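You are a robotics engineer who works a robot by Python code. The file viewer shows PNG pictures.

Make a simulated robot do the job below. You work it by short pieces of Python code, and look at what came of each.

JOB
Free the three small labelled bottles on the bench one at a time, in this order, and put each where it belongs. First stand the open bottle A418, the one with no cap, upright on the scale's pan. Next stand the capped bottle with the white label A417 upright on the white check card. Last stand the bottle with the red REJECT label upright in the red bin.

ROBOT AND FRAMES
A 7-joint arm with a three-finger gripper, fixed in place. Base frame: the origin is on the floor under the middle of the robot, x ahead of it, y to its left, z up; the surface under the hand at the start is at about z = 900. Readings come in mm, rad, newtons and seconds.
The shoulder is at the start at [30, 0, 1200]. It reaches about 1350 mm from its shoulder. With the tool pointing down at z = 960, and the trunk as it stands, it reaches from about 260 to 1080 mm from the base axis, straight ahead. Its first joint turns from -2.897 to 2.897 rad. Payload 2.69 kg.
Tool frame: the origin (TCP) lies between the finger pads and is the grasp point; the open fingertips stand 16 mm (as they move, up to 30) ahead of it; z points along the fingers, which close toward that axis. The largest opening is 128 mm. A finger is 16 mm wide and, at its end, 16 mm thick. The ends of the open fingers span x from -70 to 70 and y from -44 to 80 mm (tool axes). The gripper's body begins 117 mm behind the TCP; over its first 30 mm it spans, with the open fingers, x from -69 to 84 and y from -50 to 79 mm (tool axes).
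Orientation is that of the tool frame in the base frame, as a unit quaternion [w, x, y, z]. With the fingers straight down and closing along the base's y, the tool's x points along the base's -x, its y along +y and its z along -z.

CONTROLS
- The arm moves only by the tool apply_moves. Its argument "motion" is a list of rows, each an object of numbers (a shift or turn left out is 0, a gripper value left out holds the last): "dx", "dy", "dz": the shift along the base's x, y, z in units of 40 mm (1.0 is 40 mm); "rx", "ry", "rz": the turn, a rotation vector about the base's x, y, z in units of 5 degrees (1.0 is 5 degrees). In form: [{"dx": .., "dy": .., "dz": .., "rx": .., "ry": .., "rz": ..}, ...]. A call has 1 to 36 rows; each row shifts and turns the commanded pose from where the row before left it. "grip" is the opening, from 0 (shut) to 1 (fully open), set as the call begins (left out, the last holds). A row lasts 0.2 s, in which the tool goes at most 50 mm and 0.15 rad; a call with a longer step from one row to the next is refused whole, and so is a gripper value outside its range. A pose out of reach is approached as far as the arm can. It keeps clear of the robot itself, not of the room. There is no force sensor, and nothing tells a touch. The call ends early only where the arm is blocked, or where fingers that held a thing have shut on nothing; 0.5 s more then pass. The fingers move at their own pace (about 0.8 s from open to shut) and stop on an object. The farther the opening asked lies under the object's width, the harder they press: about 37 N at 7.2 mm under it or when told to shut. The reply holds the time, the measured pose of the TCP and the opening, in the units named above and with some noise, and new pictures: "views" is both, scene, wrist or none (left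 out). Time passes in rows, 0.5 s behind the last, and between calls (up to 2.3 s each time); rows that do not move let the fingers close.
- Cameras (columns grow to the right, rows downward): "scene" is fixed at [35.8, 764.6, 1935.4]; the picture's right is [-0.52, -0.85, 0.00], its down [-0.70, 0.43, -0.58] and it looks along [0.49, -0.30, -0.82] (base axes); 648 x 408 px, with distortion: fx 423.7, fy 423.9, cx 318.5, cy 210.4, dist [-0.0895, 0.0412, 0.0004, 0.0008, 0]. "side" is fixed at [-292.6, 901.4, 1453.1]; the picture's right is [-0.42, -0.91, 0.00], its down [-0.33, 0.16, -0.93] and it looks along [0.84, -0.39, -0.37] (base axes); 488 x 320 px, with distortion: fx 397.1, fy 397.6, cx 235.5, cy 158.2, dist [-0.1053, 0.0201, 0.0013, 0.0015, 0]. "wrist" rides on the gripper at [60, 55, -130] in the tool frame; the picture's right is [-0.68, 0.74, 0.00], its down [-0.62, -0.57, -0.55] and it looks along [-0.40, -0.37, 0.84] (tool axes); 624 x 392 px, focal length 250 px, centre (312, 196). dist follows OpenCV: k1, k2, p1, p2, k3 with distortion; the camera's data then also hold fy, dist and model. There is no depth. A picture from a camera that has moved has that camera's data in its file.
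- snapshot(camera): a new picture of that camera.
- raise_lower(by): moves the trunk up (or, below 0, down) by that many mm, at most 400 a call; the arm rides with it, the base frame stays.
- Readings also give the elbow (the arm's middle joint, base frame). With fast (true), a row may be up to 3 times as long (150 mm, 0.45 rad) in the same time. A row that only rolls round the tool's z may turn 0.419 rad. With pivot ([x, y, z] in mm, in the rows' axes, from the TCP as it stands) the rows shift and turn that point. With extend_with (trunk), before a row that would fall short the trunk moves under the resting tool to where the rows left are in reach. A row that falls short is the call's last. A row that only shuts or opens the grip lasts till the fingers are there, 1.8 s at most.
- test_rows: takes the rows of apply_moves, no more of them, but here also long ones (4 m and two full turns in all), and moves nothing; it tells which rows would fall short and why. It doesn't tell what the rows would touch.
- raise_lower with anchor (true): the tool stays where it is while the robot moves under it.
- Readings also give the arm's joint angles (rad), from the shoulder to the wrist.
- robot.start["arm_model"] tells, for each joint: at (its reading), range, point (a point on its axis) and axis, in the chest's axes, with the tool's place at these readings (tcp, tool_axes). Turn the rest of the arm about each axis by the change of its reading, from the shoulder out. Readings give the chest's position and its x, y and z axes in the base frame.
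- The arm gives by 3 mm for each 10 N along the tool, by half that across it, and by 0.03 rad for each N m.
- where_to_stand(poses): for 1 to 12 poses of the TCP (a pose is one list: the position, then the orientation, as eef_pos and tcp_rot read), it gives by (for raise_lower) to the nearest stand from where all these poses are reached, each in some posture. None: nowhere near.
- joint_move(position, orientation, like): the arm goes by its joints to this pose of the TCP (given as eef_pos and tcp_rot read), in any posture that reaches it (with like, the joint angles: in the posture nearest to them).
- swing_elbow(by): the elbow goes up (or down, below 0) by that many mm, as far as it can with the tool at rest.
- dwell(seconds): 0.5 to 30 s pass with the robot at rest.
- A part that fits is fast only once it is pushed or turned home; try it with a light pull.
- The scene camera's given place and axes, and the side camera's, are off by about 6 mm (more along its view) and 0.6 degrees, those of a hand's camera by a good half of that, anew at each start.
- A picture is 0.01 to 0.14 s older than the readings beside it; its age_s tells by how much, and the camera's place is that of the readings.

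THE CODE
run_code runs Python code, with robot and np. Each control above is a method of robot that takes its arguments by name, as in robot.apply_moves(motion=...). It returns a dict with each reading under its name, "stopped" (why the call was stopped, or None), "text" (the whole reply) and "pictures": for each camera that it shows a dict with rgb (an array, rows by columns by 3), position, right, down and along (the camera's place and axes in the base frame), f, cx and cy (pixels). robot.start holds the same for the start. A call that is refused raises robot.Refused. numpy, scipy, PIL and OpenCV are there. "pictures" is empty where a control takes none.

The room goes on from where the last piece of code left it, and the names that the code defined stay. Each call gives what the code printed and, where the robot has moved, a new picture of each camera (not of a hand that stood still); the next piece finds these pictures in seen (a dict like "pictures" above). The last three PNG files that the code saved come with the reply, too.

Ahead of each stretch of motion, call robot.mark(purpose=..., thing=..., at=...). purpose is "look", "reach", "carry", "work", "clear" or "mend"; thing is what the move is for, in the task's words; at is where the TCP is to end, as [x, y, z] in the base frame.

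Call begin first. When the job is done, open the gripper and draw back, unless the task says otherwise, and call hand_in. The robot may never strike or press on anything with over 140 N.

Request:
begin()

```text
The code runs in /workdir/runs/start0.
clock: 0.0
eef_pos: [551.5, 314.0, 1283.4]
tcp_rot: [0.0, 0.0, 1.0, 0.001]
opening: 127.9
joint angles: [-0.543, 0.058, 0.187, 1.752, 0.0, 1.147, 0.543]
elbow: [139.7, 62.5, 1728.8]
trunk travel left (down, up): [-147.0, 203.0]
chest position: [0.5, 0.5, 1199.3]
chest axes: [[1.0, -0.0002, -0.0001], [0.0002, 1.0, -0.0001], [0.0001, 0.0001, 1.0]]
at 0 s; pictures: scene, wrist, side
```

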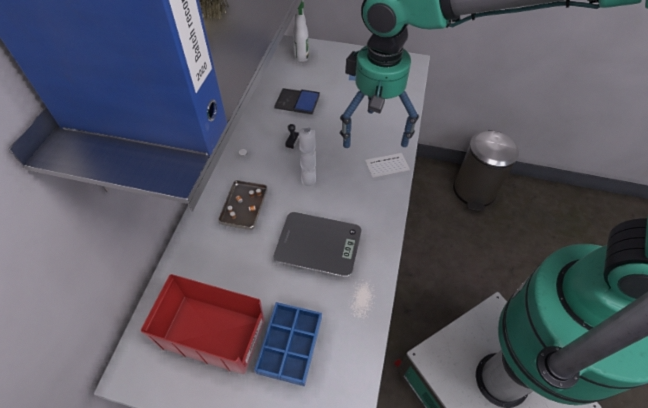

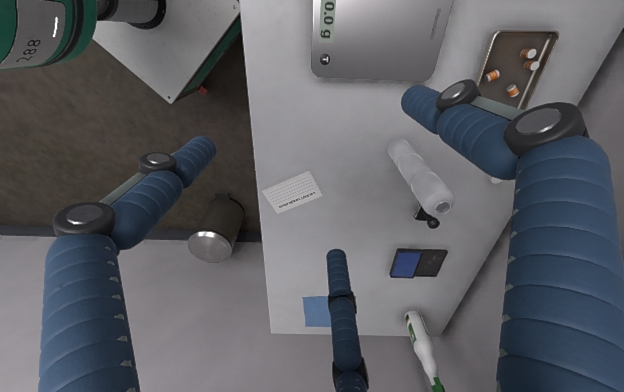

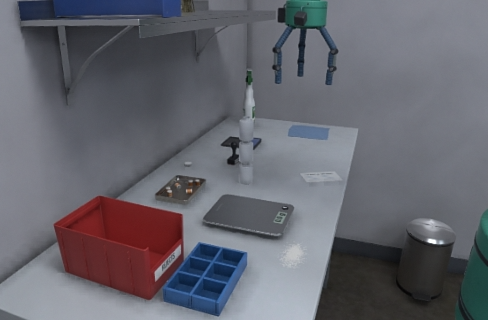

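```python
from PIL import Image
import cv2
print(robot.start.keys())
print(robot.start['text'])
print(robot.start['arm_model'])
P=robot.start['pictures']
for k,v in P.items():
    print(k,{a:b for a,b in v.items() if a!='rgb'})
def crop(p,box,s,name):
    im=Image.fromarray(p['rgb'] if isinstance(p,dict) else p).crop(box)
    im=im.resize((im.width*s,im.height*s),Image.BICUBIC); im.save(name)
crop(P['scene'],(260,105,360,205),9,'a.png')
crop(P['side'],(200,100,300,200),9,'b.png')
crop(P['wrist'],(370,125,480,240),8,'c.png')
```

```text
dict_keys(['stopped', 'text', 'clock', 'eef_pos', 'tcp_rot', 'opening', 'joint angles', 'elbow', 'trunk travel left (down, up)', 'chest position', 'chest axes', 'pictures', 'arm_model'])
clock: 0.0
eef_pos: [551.5, 314.0, 1283.4]
tcp_rot: [0.0, 0.0, 1.0, 0.001]
opening: 127.9
joint angles: [-0.543, 0.058, 0.187, 1.752, 0.0, 1.147, 0.543]
elbow: [139.7, 62.5, 1728.8]
trunk travel left (down, up): [-147.0, 203.0]
chest position: [0.5, 0.5, 1199.3]
chest axes: [[1.0, -0.0002, -0.0001], [0.0002, 1.0, -0.0001], [0.0001, 0.0001, 1.0]]
{'at': [-0.54245, 0.05707, 0.18623, 1.75196, 0.0, 1.14651, 0.54262], 'range': [[-2.86234, 2.86234], [-1.46608, 2.05949], [-0.45379, 1.65806], [0.03491, 2.56563], [-2.86234, 2.86234], [-2.00713, 2.00713], [-3.00197, 3.00197]], 'point': [[29.9, -0.1, -177.7], [29.9, -0.1, 0.3], [43.4, 8.0, 275.4], [137.6, 64.8, 532.1], [280.5, 151.0, 506.1], [550.6, 313.8, 363.6], [550.6, 313.8, 293.6]], 'axis': [[0.0001, 0.0001, -1.0], [-0.5163, 0.8564, 0.0], [-0.5163, 0.8564, 0.0], [-0.5163, 0.8564, 0.0], [0.7805, 0.4705, -0.4117], [-0.5163, 0.8564, 0.0], [0.0, 0.0, -1.0]], 'slides': [False, False, False, False, False, False, False], 'tcp': [550.6, 313.7, 83.6], 'tool_axes': [[-1.0, 0.0002, 0.0], [0.0002, 1.0, 0.0], [0.0, 0.0, -1.0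]]}
scene {'position': array([  35.8,  764.6, 1935.4]), 'right': array([-0.5219, -0.853 ,  0.    ]), 'down': array([-0.6963,  0.4261, -0.5776]), 'along': array([ 0.4927, -0.3014, -0.8163]), 'f': 423.7, 'cx': 318.5, 'cy': 210.4, 'fy': 423.9, 'dist': array([-0.0895,  0.0412,  0.0004,  0.0008,  0.    ]), 'model': 'radial', 'age_s': 0.039}
wrist {'position': array([ 489.8,  368.6, 1412.6]), 'right': array([ 0.6757,  0.7372, -0.0008]), 'down': array([ 0.6172, -0.5652,  0.5475]), 'along': array([ 0.4032, -0.3704, -0.8369]), 'f': 249.9, 'cx': 312.0, 'cy': 196.0, 'age_s': 0.044}
side {'position': array([-292.6,  901.4, 1453.1]), 'right': array([-0.4241, -0.9056,  0.    ]), 'down': array([-0.3326,  0.1558, -0.9301]), 'along': array([ 0.8423, -0.3945, -0.3673]), 'f': 397.1, 'cx': 235.5, 'cy': 158.2, 'fy': 397.6, 'dist': array([-0.1053,  0.0201,  0.0013,  0.0015,  0.    ]), 'model': 'radial', 'age_s': 0.04}
at 0 s; pictures: a.png, b.png, c.png
```

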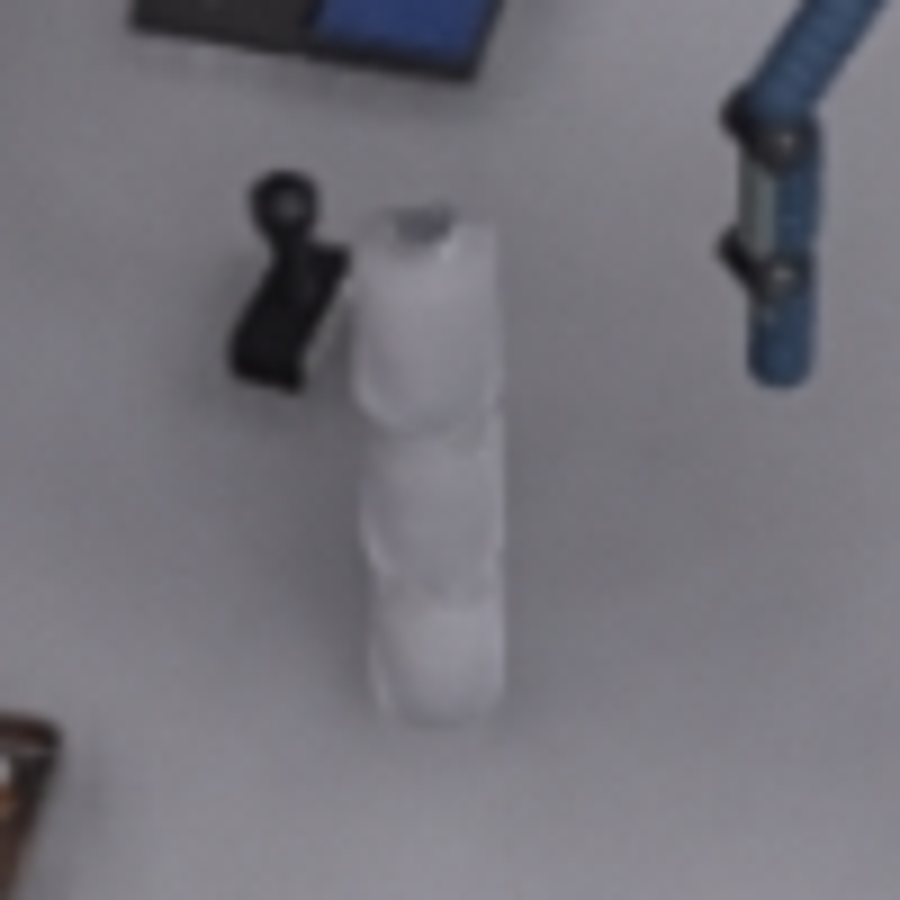

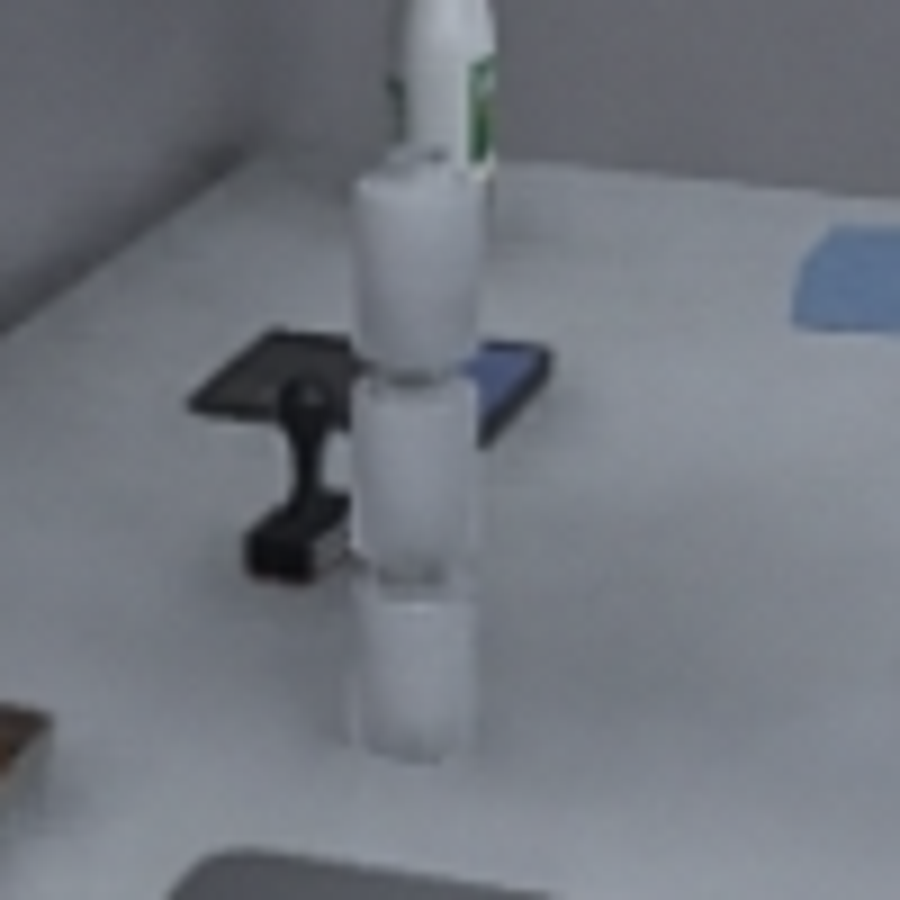

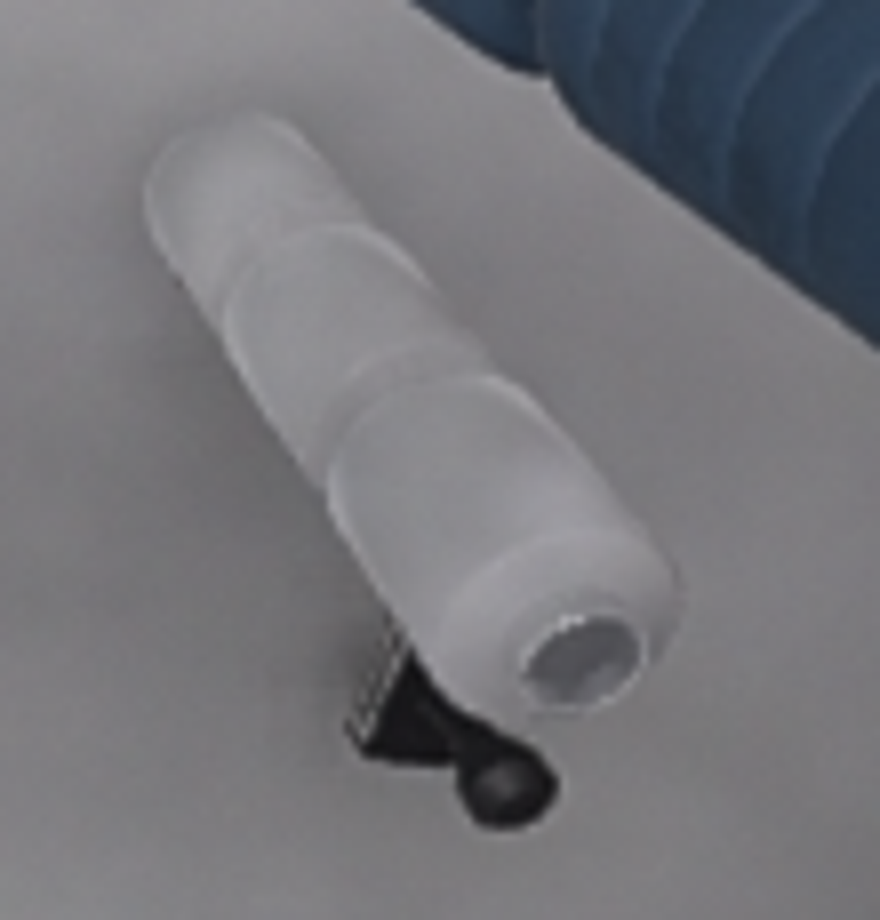

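```python
from scipy.spatial.transform import Rotation as Rot
def camR(p): 
    R=np.array([p['right'],p['down'],p['along']],float)
    U,_,Vt=np.linalg.svd(R); return U@Vt
def camK(p): return np.array([[p['f'],0,p['cx']],[0,p.get('fy',p['f']),p['cy']],[0,0,1.]])
def ray(p,u,v):
    d=p.get('dist',np.zeros(5))
    x=cv2.undistortPoints(np.array([[[u,v]]],float),camK(p),np.array(d,float))[0,0]
    r=camR(p).T@np.array([x[0],x[1],1]); return np.array(p['position'],float), r/np.linalg.norm(r)
def proj(p,X):
    X=np.atleast_2d(np.array(X,float))
    Xc=(X-p['position'])@camR(p).T
    uv,_=cv2.projectPoints(Xc,np.zeros(3),np.zeros(3),camK(p),np.array(p.get('dist',np.zeros(5)),float))
    return uv[:,0]
def onz(p,u,v,z):
    o,r=ray(p,u,v); return o+r*(z-o[2])/r[2]
def tri(*obs):
    A=np.zeros((3,3));b=np.zeros(3);rs=[]
    for p,u,v in obs:
        o,r=ray(p,u,v);M=np.eye(3)-np.outer(r,r);A+=M;b+=M@o;rs.append((o,M))
    X=np.linalg.solve(A,b)
    return X.round(1),[round(float(np.linalg.norm(M@(X-o))),1) for o,M in rs]
np.set_printoptions(precision=1,suppress=True)
S,W,D=P['scene'],P['wrist'],P['side']
def c2(box,s,x,y): return box[0]+x/s-0.5, box[1]+y/s-0.5
print('mouth',tri((S,*c2((260,105),9,422,225)),(D,*c2((200,100),9,418,155)),(W,*c2((370,125),8,583,662))))
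print('mouth S,W',tri((S,*c2((260,105),9,422,225)),(W,*c2((370,125),8,583,662))))
print('mouth D,W',tri((D,*c2((200,100),9,418,155)),(W,*c2((370,125),8,583,662))))
# average several frames to cut grain
def avg(cam,n=8):
    ps=[robot.snapshot(camera=cam)['pictures'][cam] for _ in range(n)]
    q=dict(ps[-1]); q['rgb']=np.mean([p['rgb'].astype(float) for p in ps],0).round().astype(np.uint8)
    for k in ('position','right','down','along'): q[k]=np.mean([p[k] for p in ps],0)
    return q
S0=avg('scene');D0=avg('side');W0=avg('wrist')
print(W0['position'])
crop(S0,(120,130,440,400),4,'a.png')
crop(D0,(40,100,380,320),4,'b.png')
crop(W0,(240,0,580,260),4,'c.png')
```

```text
mouth (array([ 771.2,  361.6, 1123. ]), [8.7, 5.8, 3.4])
mouth S,W (array([ 749.5,  364.7, 1146.4]), [2.2, 2.2])
mouth D,W (array([ 773.1,  365.4, 1119.9]), [1.2, 1.2])
[ 489.8  368.6 1412.6]
at 0 s; pictures: a.png, b.png, c.png
```

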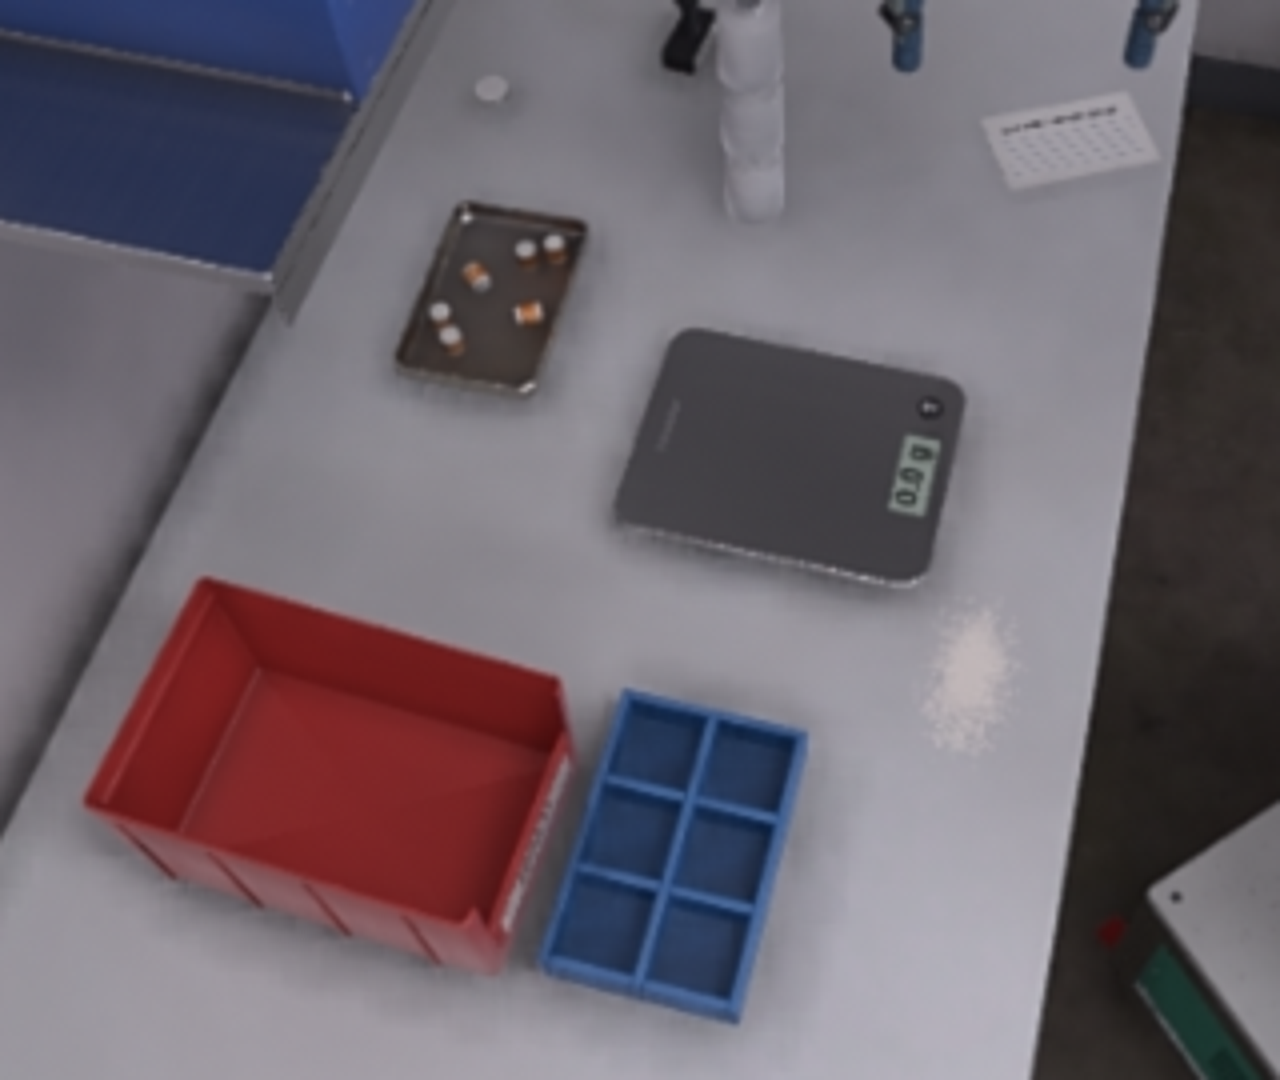

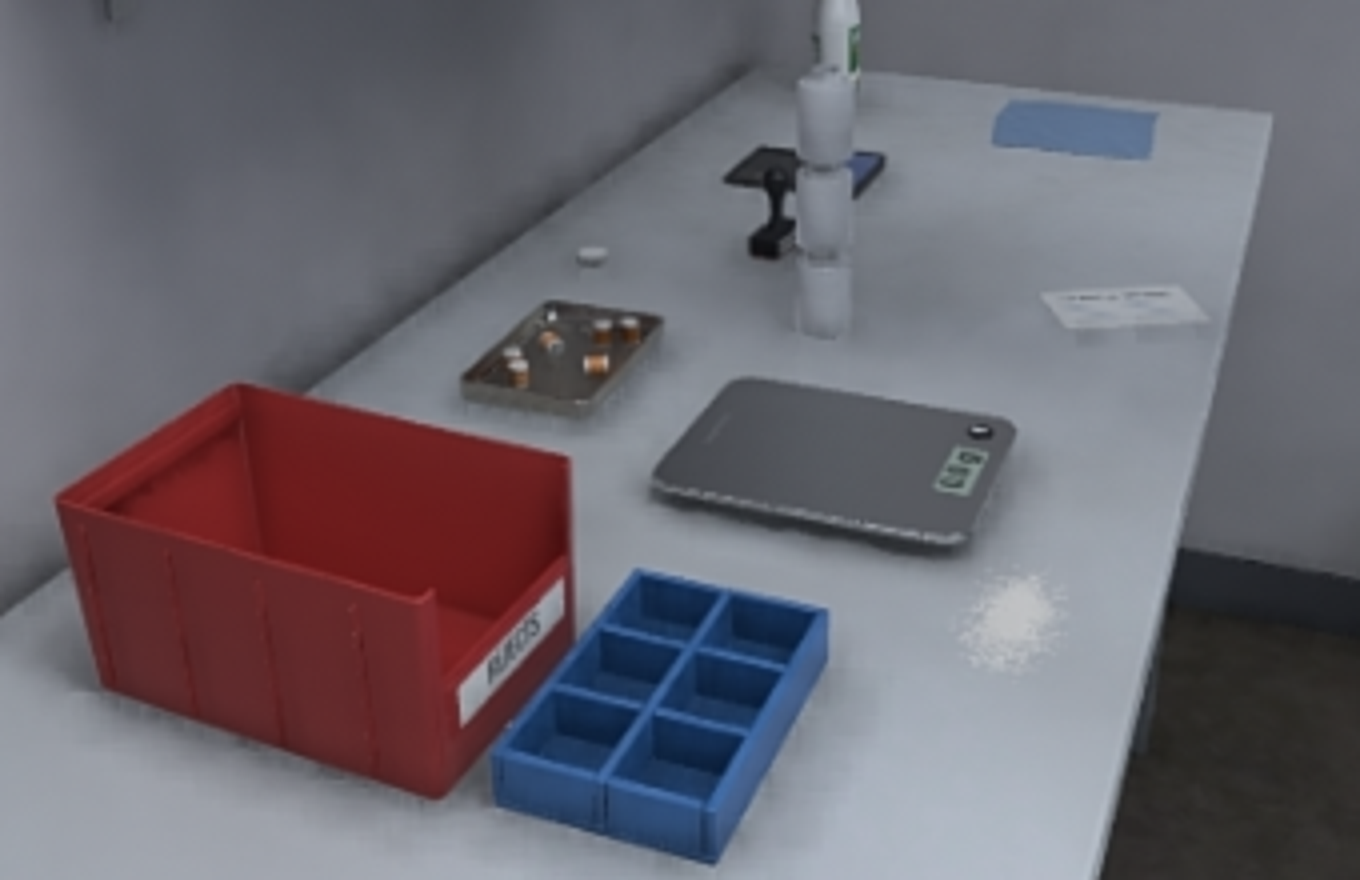

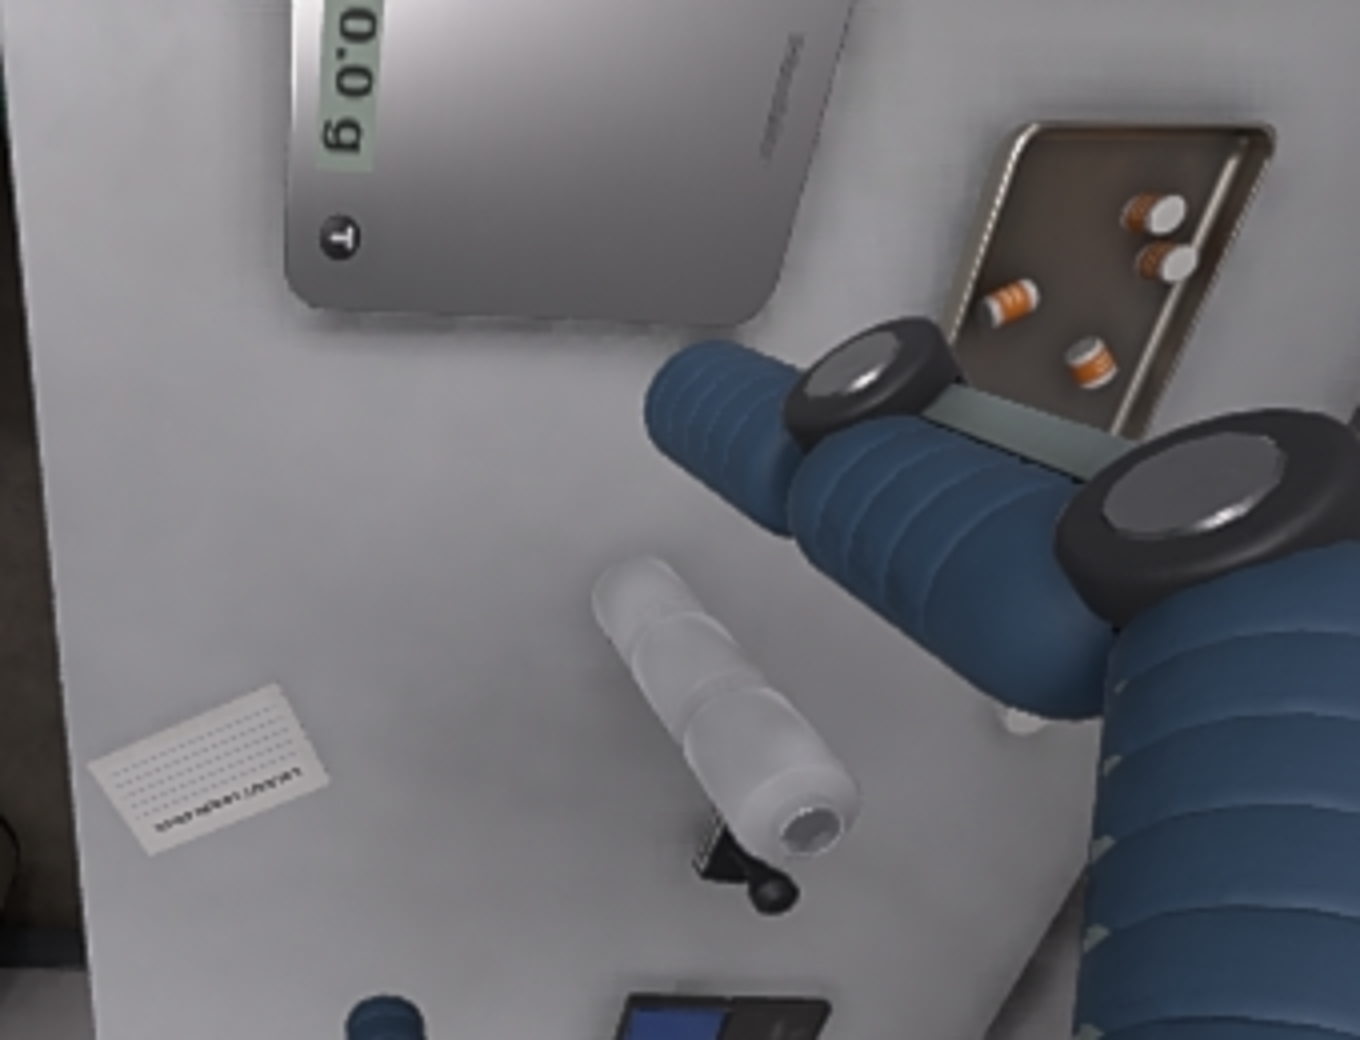

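```python
crop(S0,(260,20,440,190),7,'a.png')
crop(D0,(200,10,370,195),7,'b.png')
crop(W0,(250,160,470,350),6,'c.png')
```

```text
at 0 s; pictures: a.png, b.png, c.png
```

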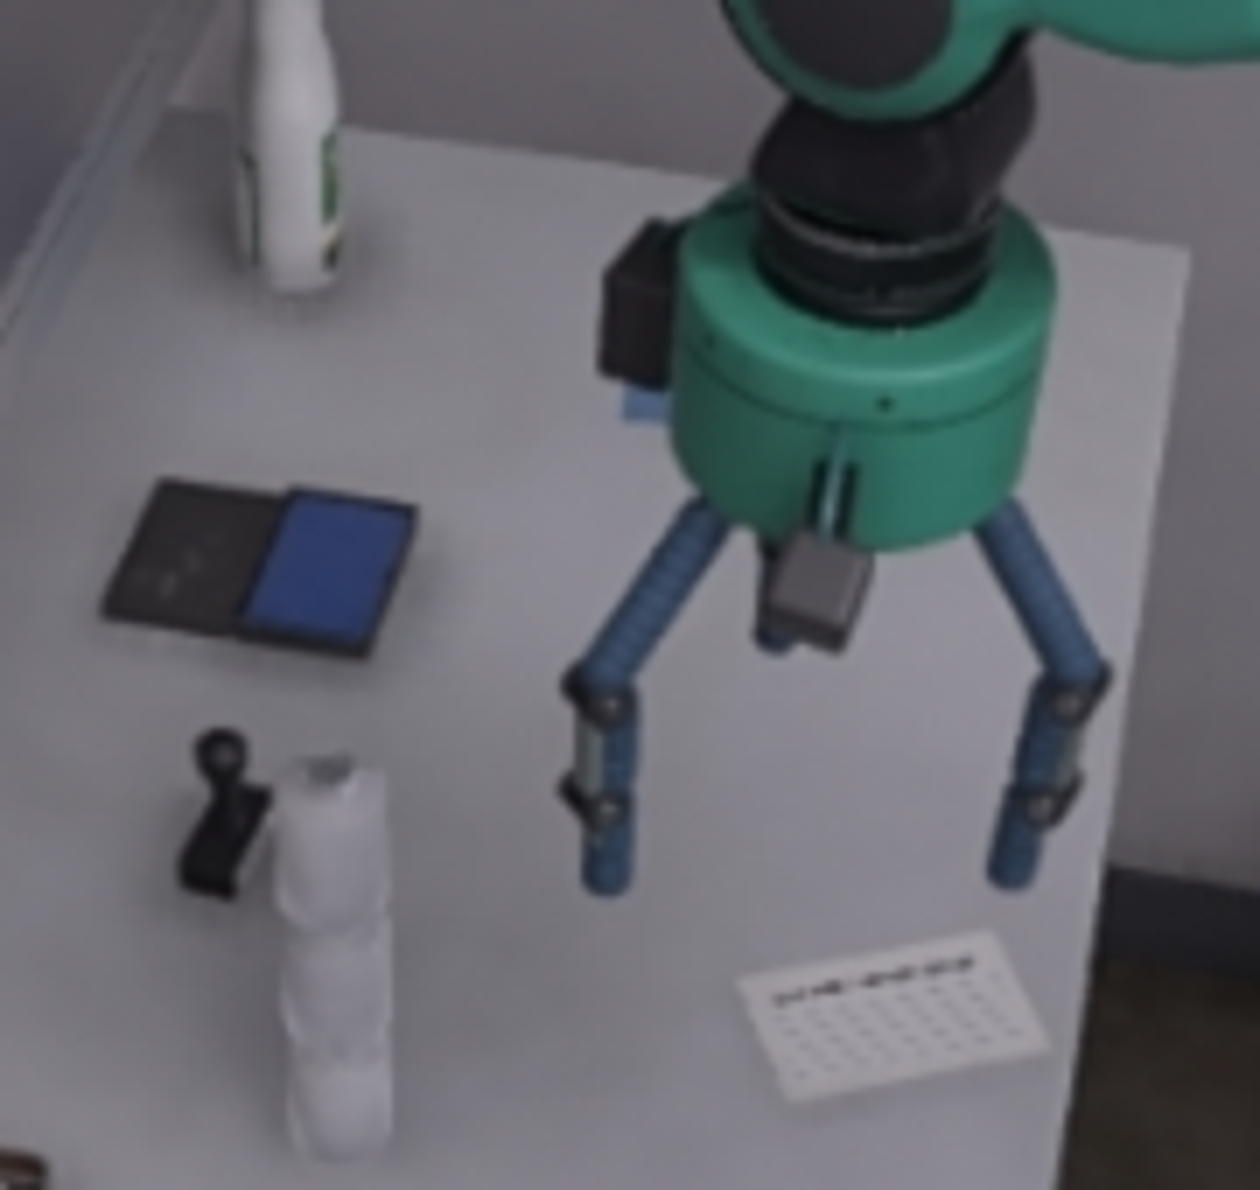

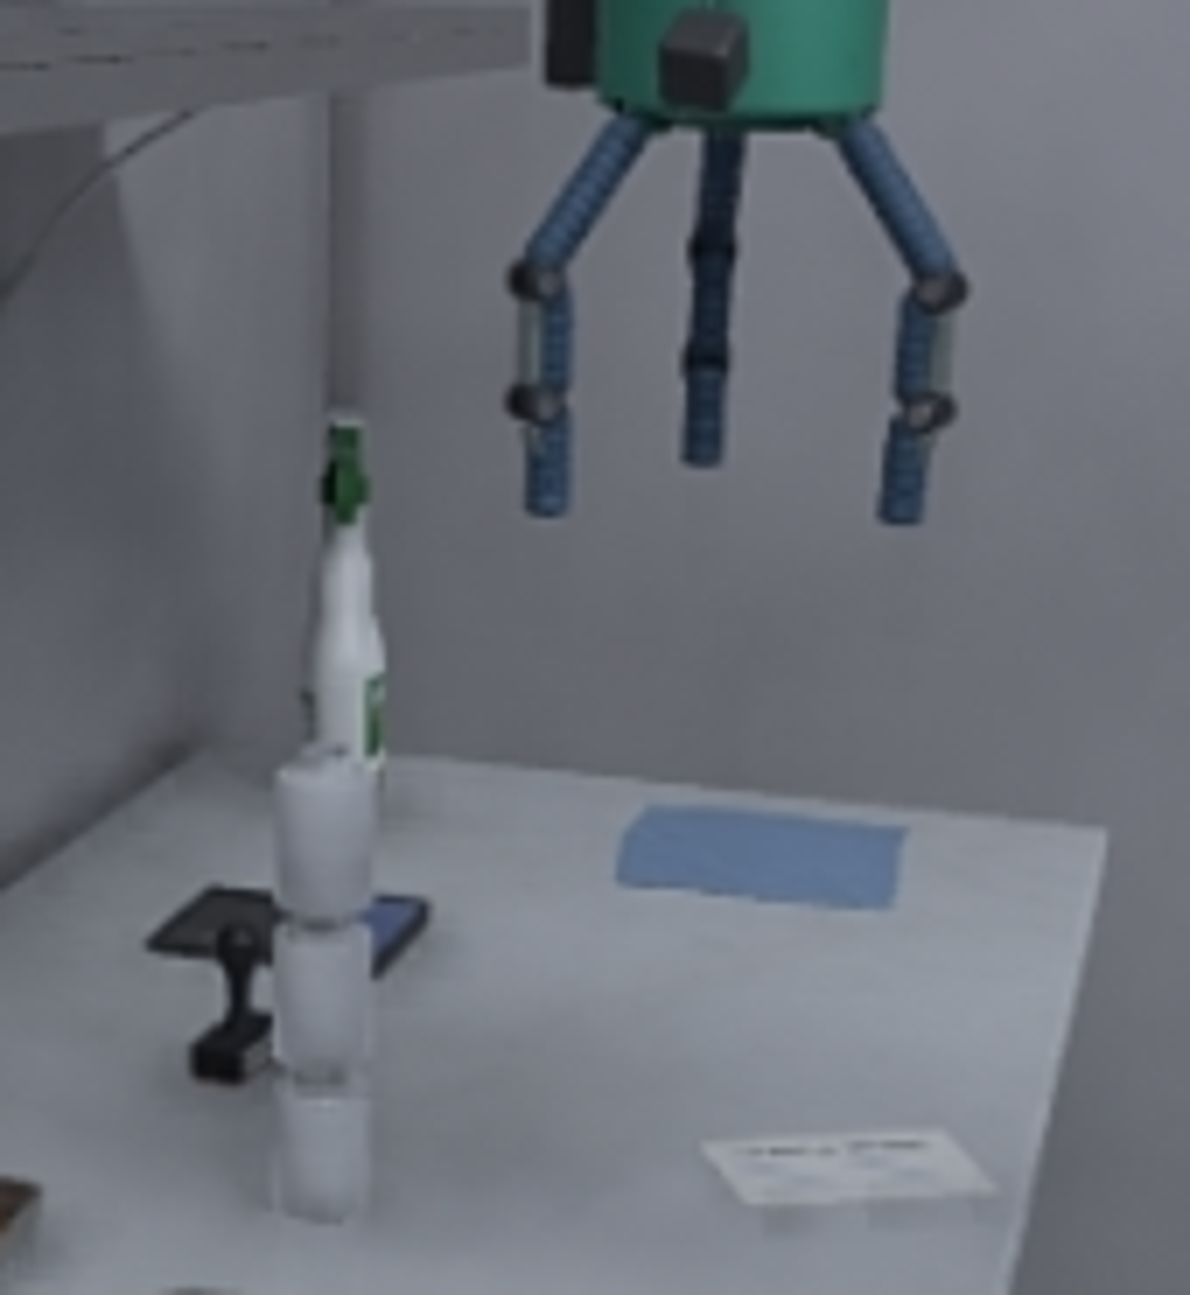

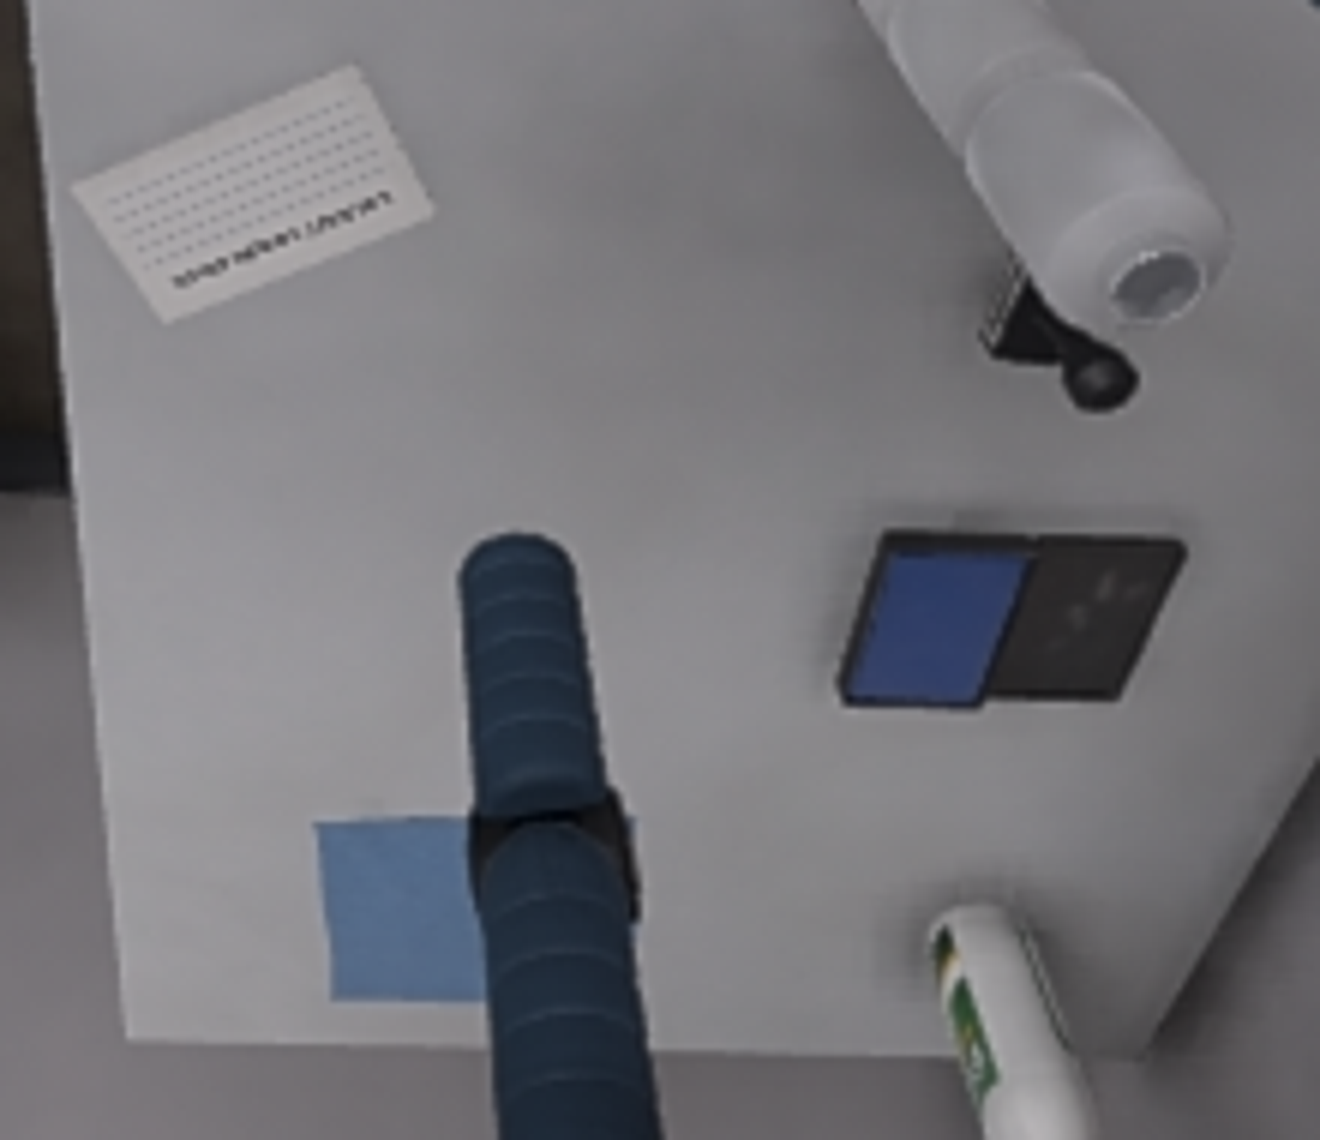

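```python
from scipy.optimize import least_squares
s4=lambda x,y:c2((120,130),4,x,y); d4=lambda x,y:c2((40,100),4,x,y); w4=lambda x,y:c2((240,0),4,x,y)
s7=lambda x,y:c2((260,20),7,x,y); d7=lambda x,y:c2((200,10),7,x,y); w6=lambda x,y:c2((250,160),6,x,y)
obs={
'cardA':{'S':s7(735,978),'D':d7(700,1142),'W':w6(436,212)},
'cardB':{'S':s7(993,930),'D':d7(943,1130),'W':w6(166,325)},
'cardC':{'S':s7(1051,1048),'D':d7(997,1191),'W':w6(70,187)},
'cardD':{'S':s7(790,1104),'D':d7(742,1205),'W':w6(354,63)},
'corner':{'S':s7(1190,249),'D':d7(1108,829),'W':w6(127,1039)},
'mat1':{'S':s7(622,419),'D':d7(615,884),'W':w6(636,818)},
'mat2':{'D':d7(892,909),'W':w6(315,822)},
'mat3':{'D':d7(908,828),'W':w6(332,1000)},
'tare':{'S':s4(930,407),'D':d4(980,430),'W':w4(340,237)},
'disp1':{'S':s4(906,434),'D':d4(956,446),'W':w4(373,171)},
'disp2':{'S':s4(941,439),'D':d4(990,450),'W':w4(316,169)},
'v1':{'S':s4(440,312),'D':d4(512,353),'W':w4(1180,263)},
'v2':{'S':s4(450,335),'D':d4(517,366),'W':w4(1167,214)},
'v3':{'S':s4(529,313),'D':d4(596,363),'W':w4(1010,303)},
'v4':{'S':s4(476,275),'D':d4(551,341),'W':w4(1091,363)},
'knob':{'S':s7(221,753),'D':d7(237,945),'W':w6(1100,377)},
'ink1':{'S':s7(101,612),'D':d7(146,943),'W':w6(1188,545)},
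'ink2':{'S':s7(162,478),'D':d7(212,886),'W':w6(1118,699)},
'ink3':{'S':s7(419,506),'D':d7(430,899),'W':w6(843,707)},
'mouth':{'S':s7(329,770),'D':d7(324,750),'W':w6(1157,286)},
'blue1':{'S':s4(624,689),'D':d4(638,568)},
'blue2':{'S':s4(808,733),'D':d4(829,608)},
'blue3':{'S':s4(740,1012),'D':d4(711,811)},
'blue4':{'S':s4(541,961),'D':d4(493,750)},
'bin1':{'S':s4(202,577),'D':d4(237,382)},
'bin2':{'S':s4(559,679),'D':d4(571,457)},
'bin4':{'S':s4(84,802),'D':d4(54,498)},
'bin3b':{'S':s4(499,974),'D':d4(440,800)},
}
flat=['cardA','cardB','cardC','cardD','corner','mat1','mat2','mat3']
tcp0=np.array(robot.start['eef_pos'])
known=[('S',s7(606,878),tcp0+[0,72,-16]),('S',s7(1011,870),tcp0+[-62.35,-36,-16]),('S',s7(776,638),tcp0+[62.35,-36,-16]),
('D',d7(547,511),tcp0+[0,72,-16]),('D',d7(900,519),tcp0+[-62.35,-36,-16]),('D',d7(702,461),tcp0+[62.35,-36,-16])]
def adj(p,x):
    # x: shift(3) and turn(3) in the camera's own axes
    q=dict(p);R=camR(p);q['position']=np.array(p['position'])+R.T@x[:3]
    R2=Rot.from_rotvec(x[3:6]).as_matrix().T@R
    q['right'],q['down'],q['along']=R2;return q
cams={'S':S0,'D':D0,'W':W0}
def bundle(cams,obs,known,flat,zsig=5,verbose=True):
    names=list(obs)
    X0=np.array([tri(*[(cams[c],*uv) for c,uv in obs[n].items()])[0] for n in names])
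    def unpack(x):
        return {c:adj(p,x[{'S':0,'D':6,'W':12}[c[0]]:][:6]) for c,p in cams.items()},x[18],x[19:].reshape(-1,3)
    def res(x):
        C,zt,X=unpack(x);r=[]
        for n,Xi in zip(names,X):
            for c,uv in obs[n].items(): r+=list((proj(C[c],Xi)[0]-uv)/0.35)
            if n in flat: r.append((Xi[2]-zt)/0.7)
        for c,uv,Xi in known: r+=list((proj(C[c],Xi)[0]-uv)/0.5)
        for i,k in ((0,1),(6,1),(12,.55)):
            r+=list(x[i:i+3]/(k*np.array([4,4,7])));r+=list(x[i+3:i+6]/(k*np.radians(.45)))
        r.append((zt-900)/zsig)
        return np.array(r)
    sol=least_squares(res,np.r_[np.zeros(18),900,X0.ravel()],x_scale='jac',loss='soft_l1',f_scale=2)
    C,zt,X=unpack(sol.x)
    cov=np.linalg.inv(sol.jac.T@sol.jac);sd=np.sqrt(np.diag(cov))
    if verbose:
        print('cost',sol.cost,'table',zt,sd[18])
        for i in (0,6,12): print(sol.x[i:i+3],np.degrees(sol.x[i+3:i+6]).round(2).tolist())
        for n,Xi,s in zip(names,X,sd[19:].reshape(-1,3)): print(n,Xi,s,[round(float(np.linalg.norm(proj(C[c],Xi)[0]-uv)),1) for c,uv in obs[n].items()])
        print([ (proj(C[c],Xi)[0]-uv) for c,uv,Xi in known])
    return sol.x[:18],C,zt,dict(zip(names,X))
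cal,C,zt,PT=bundle(cams,obs,known,flat)
```

```text
cost 17.988679363330245 table 902.4014766564379 2.368390068258961
[-0.1  2.2  1.9] [-0.29, -0.34, -0.16]
[ 1.1  1.5 -1.9] [0.03, 0.19, -0.21]
[-0.5  0.3  2.5] [0.06, -0.09, 0.21]
cardA [749.1 162.4 902.5] [2.5 2.  2.4] [0.3, 0.2, 0.2]
cardB [713.1  40.3 902.2] [2.4 2.5 2.4] [0.2, 0.2, 0.2]
cardC [640.7  63.2 902.4] [2.1 2.3 2.4] [0.1, 0.2, 0.1]
cardD [676.9 184.5 902.5] [2.2 1.9 2.4] [0.5, 0.6, 0.2]
corner [1081.1 -391.5  902.4] [4.8 5.1 2.5] [0.0, 0.2, 0.1]
mat1 [1118.8  -19.3  902.3] [4.5 3.2 2.5] [0.1, 0.4, 0.2]
mat2 [1002.5 -150.2  902.4] [4.1 3.8 2.5] [0.1, 0.1]
mat3 [1136.7 -265.6  902.4] [5.1 4.7 2.5] [0.0, 0.0]
tare [532.9 357.6 919.9] [1.8 1.6 2.3] [0.1, 0.0, 0.1]
disp1 [523.9 383.6 918. ] [1.8 1.6 2.3] [0.1, 0.4, 0.1]
disp2 [507.1 366.3 919.6] [1.8 1.6 2.3] [0.3, 0.3, 0.2]
v1 [789.1 620.4 920.1] [2.6 1.9 2.7] [0.2, 0.1, 0.1]
v2 [766.1 622.7 919.6] [2.5 1.9 2.7] [0.1, 0.1, 0.0]
v3 [758.7 562.7 912.9] [2.5 1.8 2.7] [0.1, 0.0, 0.0]
v4 [811.2 581.3 911.8] [2.7 1.9 2.8] [0.2, 0.4, 0.4]
knob [943.2 324.2 967. ] [3.5 1.9 2.9] [0.1, 0.2, 0.2]
ink1 [1123.4  299.6  907.1] [5.  2.4 3.6] [0.2, 0.1, 0.1]
ink2 [1197.6  223.9  909.7] [5.8 2.8 3.9] [0.1, 0.1, 0.1]
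ink3 [1099.7  122.8  916.7] [5.4 3.2 3.8] [0.1, 0.2, 0.1]
mouth [ 770.2  362.5 1120.3] [2.4 1.4 2. ] [0.2, 0.2, 0.1]
blue1 [451.5 642.5 933.7] [2.3 1.9 2.7] [0.4, 0.4]
blue2 [366.7 559.8 935.4] [2.1 1.8 2.6] [0.1, 0.1]
blue3 [245.7 681.  933.2] [2.4 2.2 2.7] [0.8, 0.5]
blue4 [327.9 763.7 934.9] [2.4 2.2 2.8] [0.0, 0.0]
bin1 [ 607.7  838.9 1023.4] [2.8 2.4 2.8] [0.3, 0.3]
bin2 [ 438.8  682.9 1023.5] [2.1 1.9 2.3] [0.3, 0.3]
bin4 [ 510.   946.7 1022. ] [2.7 2.7 2.9] [0.1, 0.1]
bin3b [344.5 789.  899.1] [2.5 2.4 3. ] [0.2, 0.1]
[array([ 0.2, -0.1]), array([-0.2,  0.3]), array([ 0.1, -0.2]), array([ 0. , -0.2]), array([-0. ,  0.1]), array([0.1, 0.2])]
at 0 s; pictures: none, as the robot has not moved
```

```python
from PIL import ImageDraw
def overlay(p,box,s,name,rings=(),pts=(),lines=(),gain=None):
    a=p['rgb'].astype(float)
    if gain: a=np.clip((a-gain[0])*255/(gain[1]-gain[0]),0,255)
    im=Image.fromarray(a.astype(np.uint8)).crop(box); im=im.resize((im.width*s,im.height*s),Image.BICUBIC)
    d=ImageDraw.Draw(im)
    f=lambda uv:[((u+.5-box[0])*s,(v+.5-box[1])*s) for u,v in uv]
    t=np.linspace(0,2*np.pi,48)
    for (x,y,z,r) in rings:
        for q in f(proj(p,np.c_[x+r*np.cos(t),y+r*np.sin(t),0*t+z])): d.ellipse([q[0]-1,q[1]-1,q[0]+1,q[1]+1],fill=(255,0,0))
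    for X in pts:
        q=f(proj(p,X))[0]; d.ellipse([q[0]-3,q[1]-3,q[0]+3,q[1]+3],fill=(0,255,0))
    for L in lines: d.line(f(proj(p,L)),fill=(255,255,0))
    if name: im.save(name)
    return im
cx,cy=770.2,362.5
rings=[(cx,cy,z,r) for z,r in [(902,23),(975,23),(1048,23),(1108,23),(1120.3,10)]]
overlay(C['S'],(285,120,335,195),14,'a.png',rings,gain=(80,180))
overlay(C['D'],(222,110,272,192),14,'b.png',rings,gain=(80,180))
overlay(C['W'],(375,130,470,225),11,'c.png',rings,gain=(80,180))
for uv in [(680,325),(972,382),(925,588),(610,518)]: print('scale',onz(C['S'],*s4(*uv),919))
print('shelf',tri((C['S'],188,199),(C['D'],140,17)),tri((C['S'],22,167),(C['D'],22,20)))
```

```text
scale [687.1 474.1 919. ]
scale [535.6 320.1 919. ]
scale [418.  438.4 919. ]
scale [572.1 591.9 919. ]
shelf (array([ 454.9,  739.9, 1431.2]), [0.4, 0.4]) (array([ 661.9,  950.2, 1429.6]), [3.2, 3.2])
at 0 s; pictures: a.png, b.png, c.png
```

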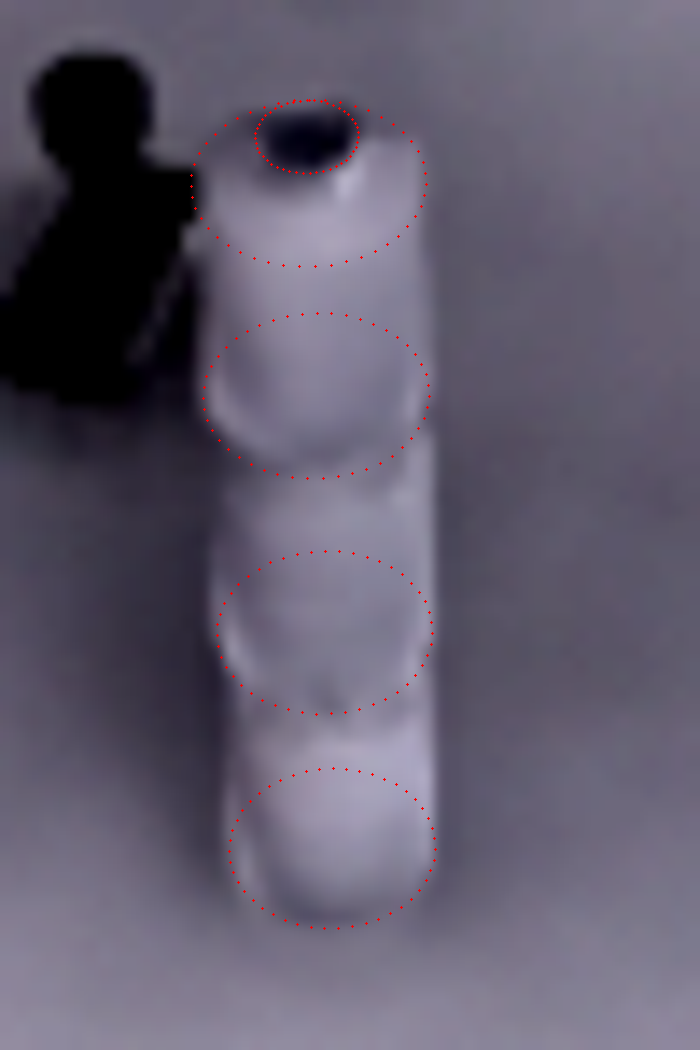

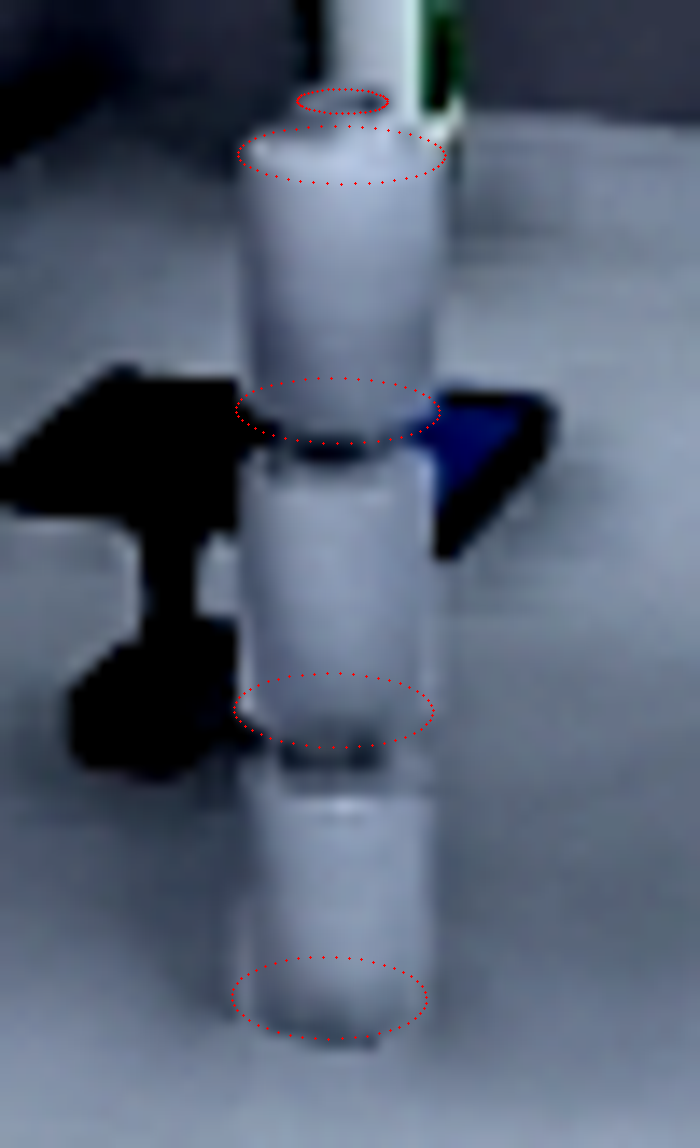

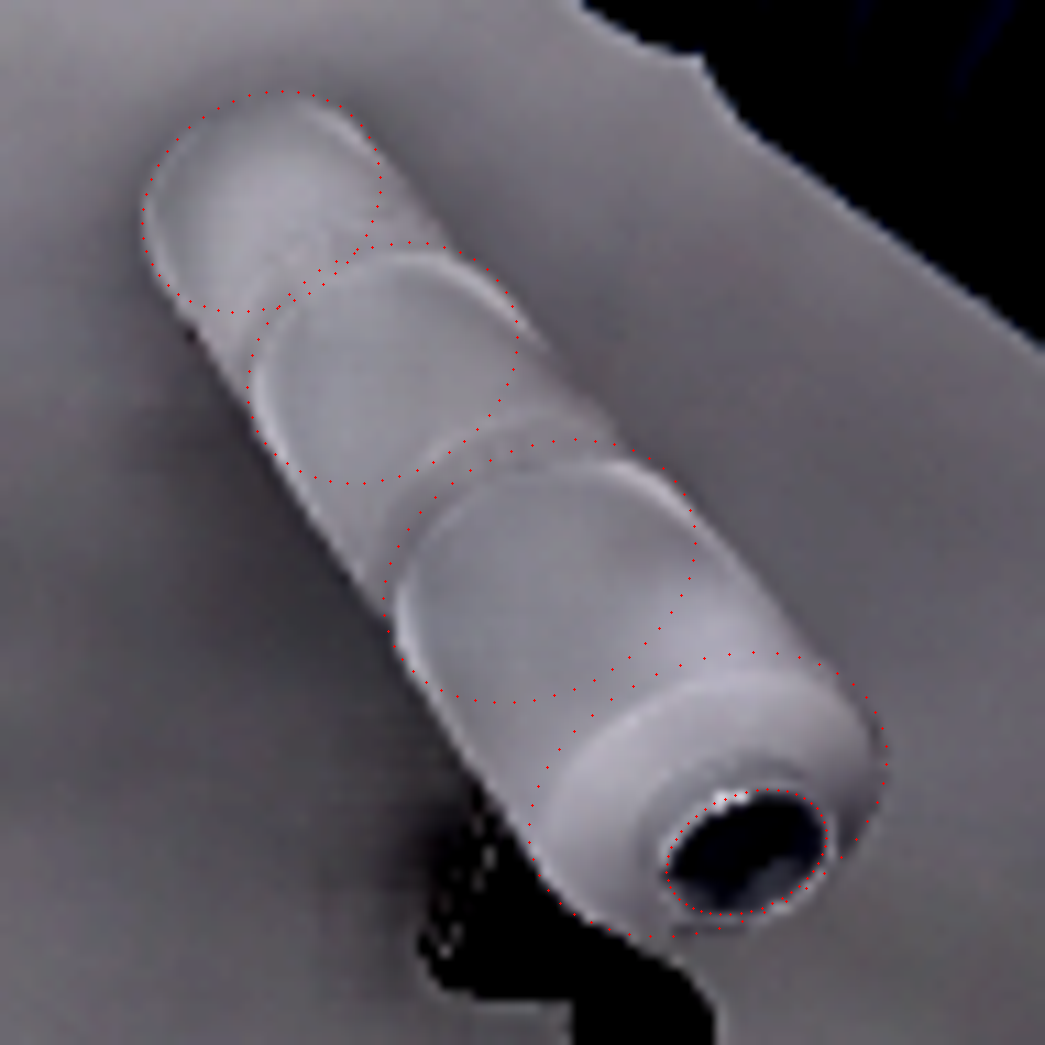

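```python
crop(D0,(0,0,340,120),5,'a.png')
crop(S0,(0,0,330,230),5,'b.png')
crop(S0,(330,0,648,160),5,'c.png')
```

```text
at 0 s; pictures: a.png, b.png, c.png
```

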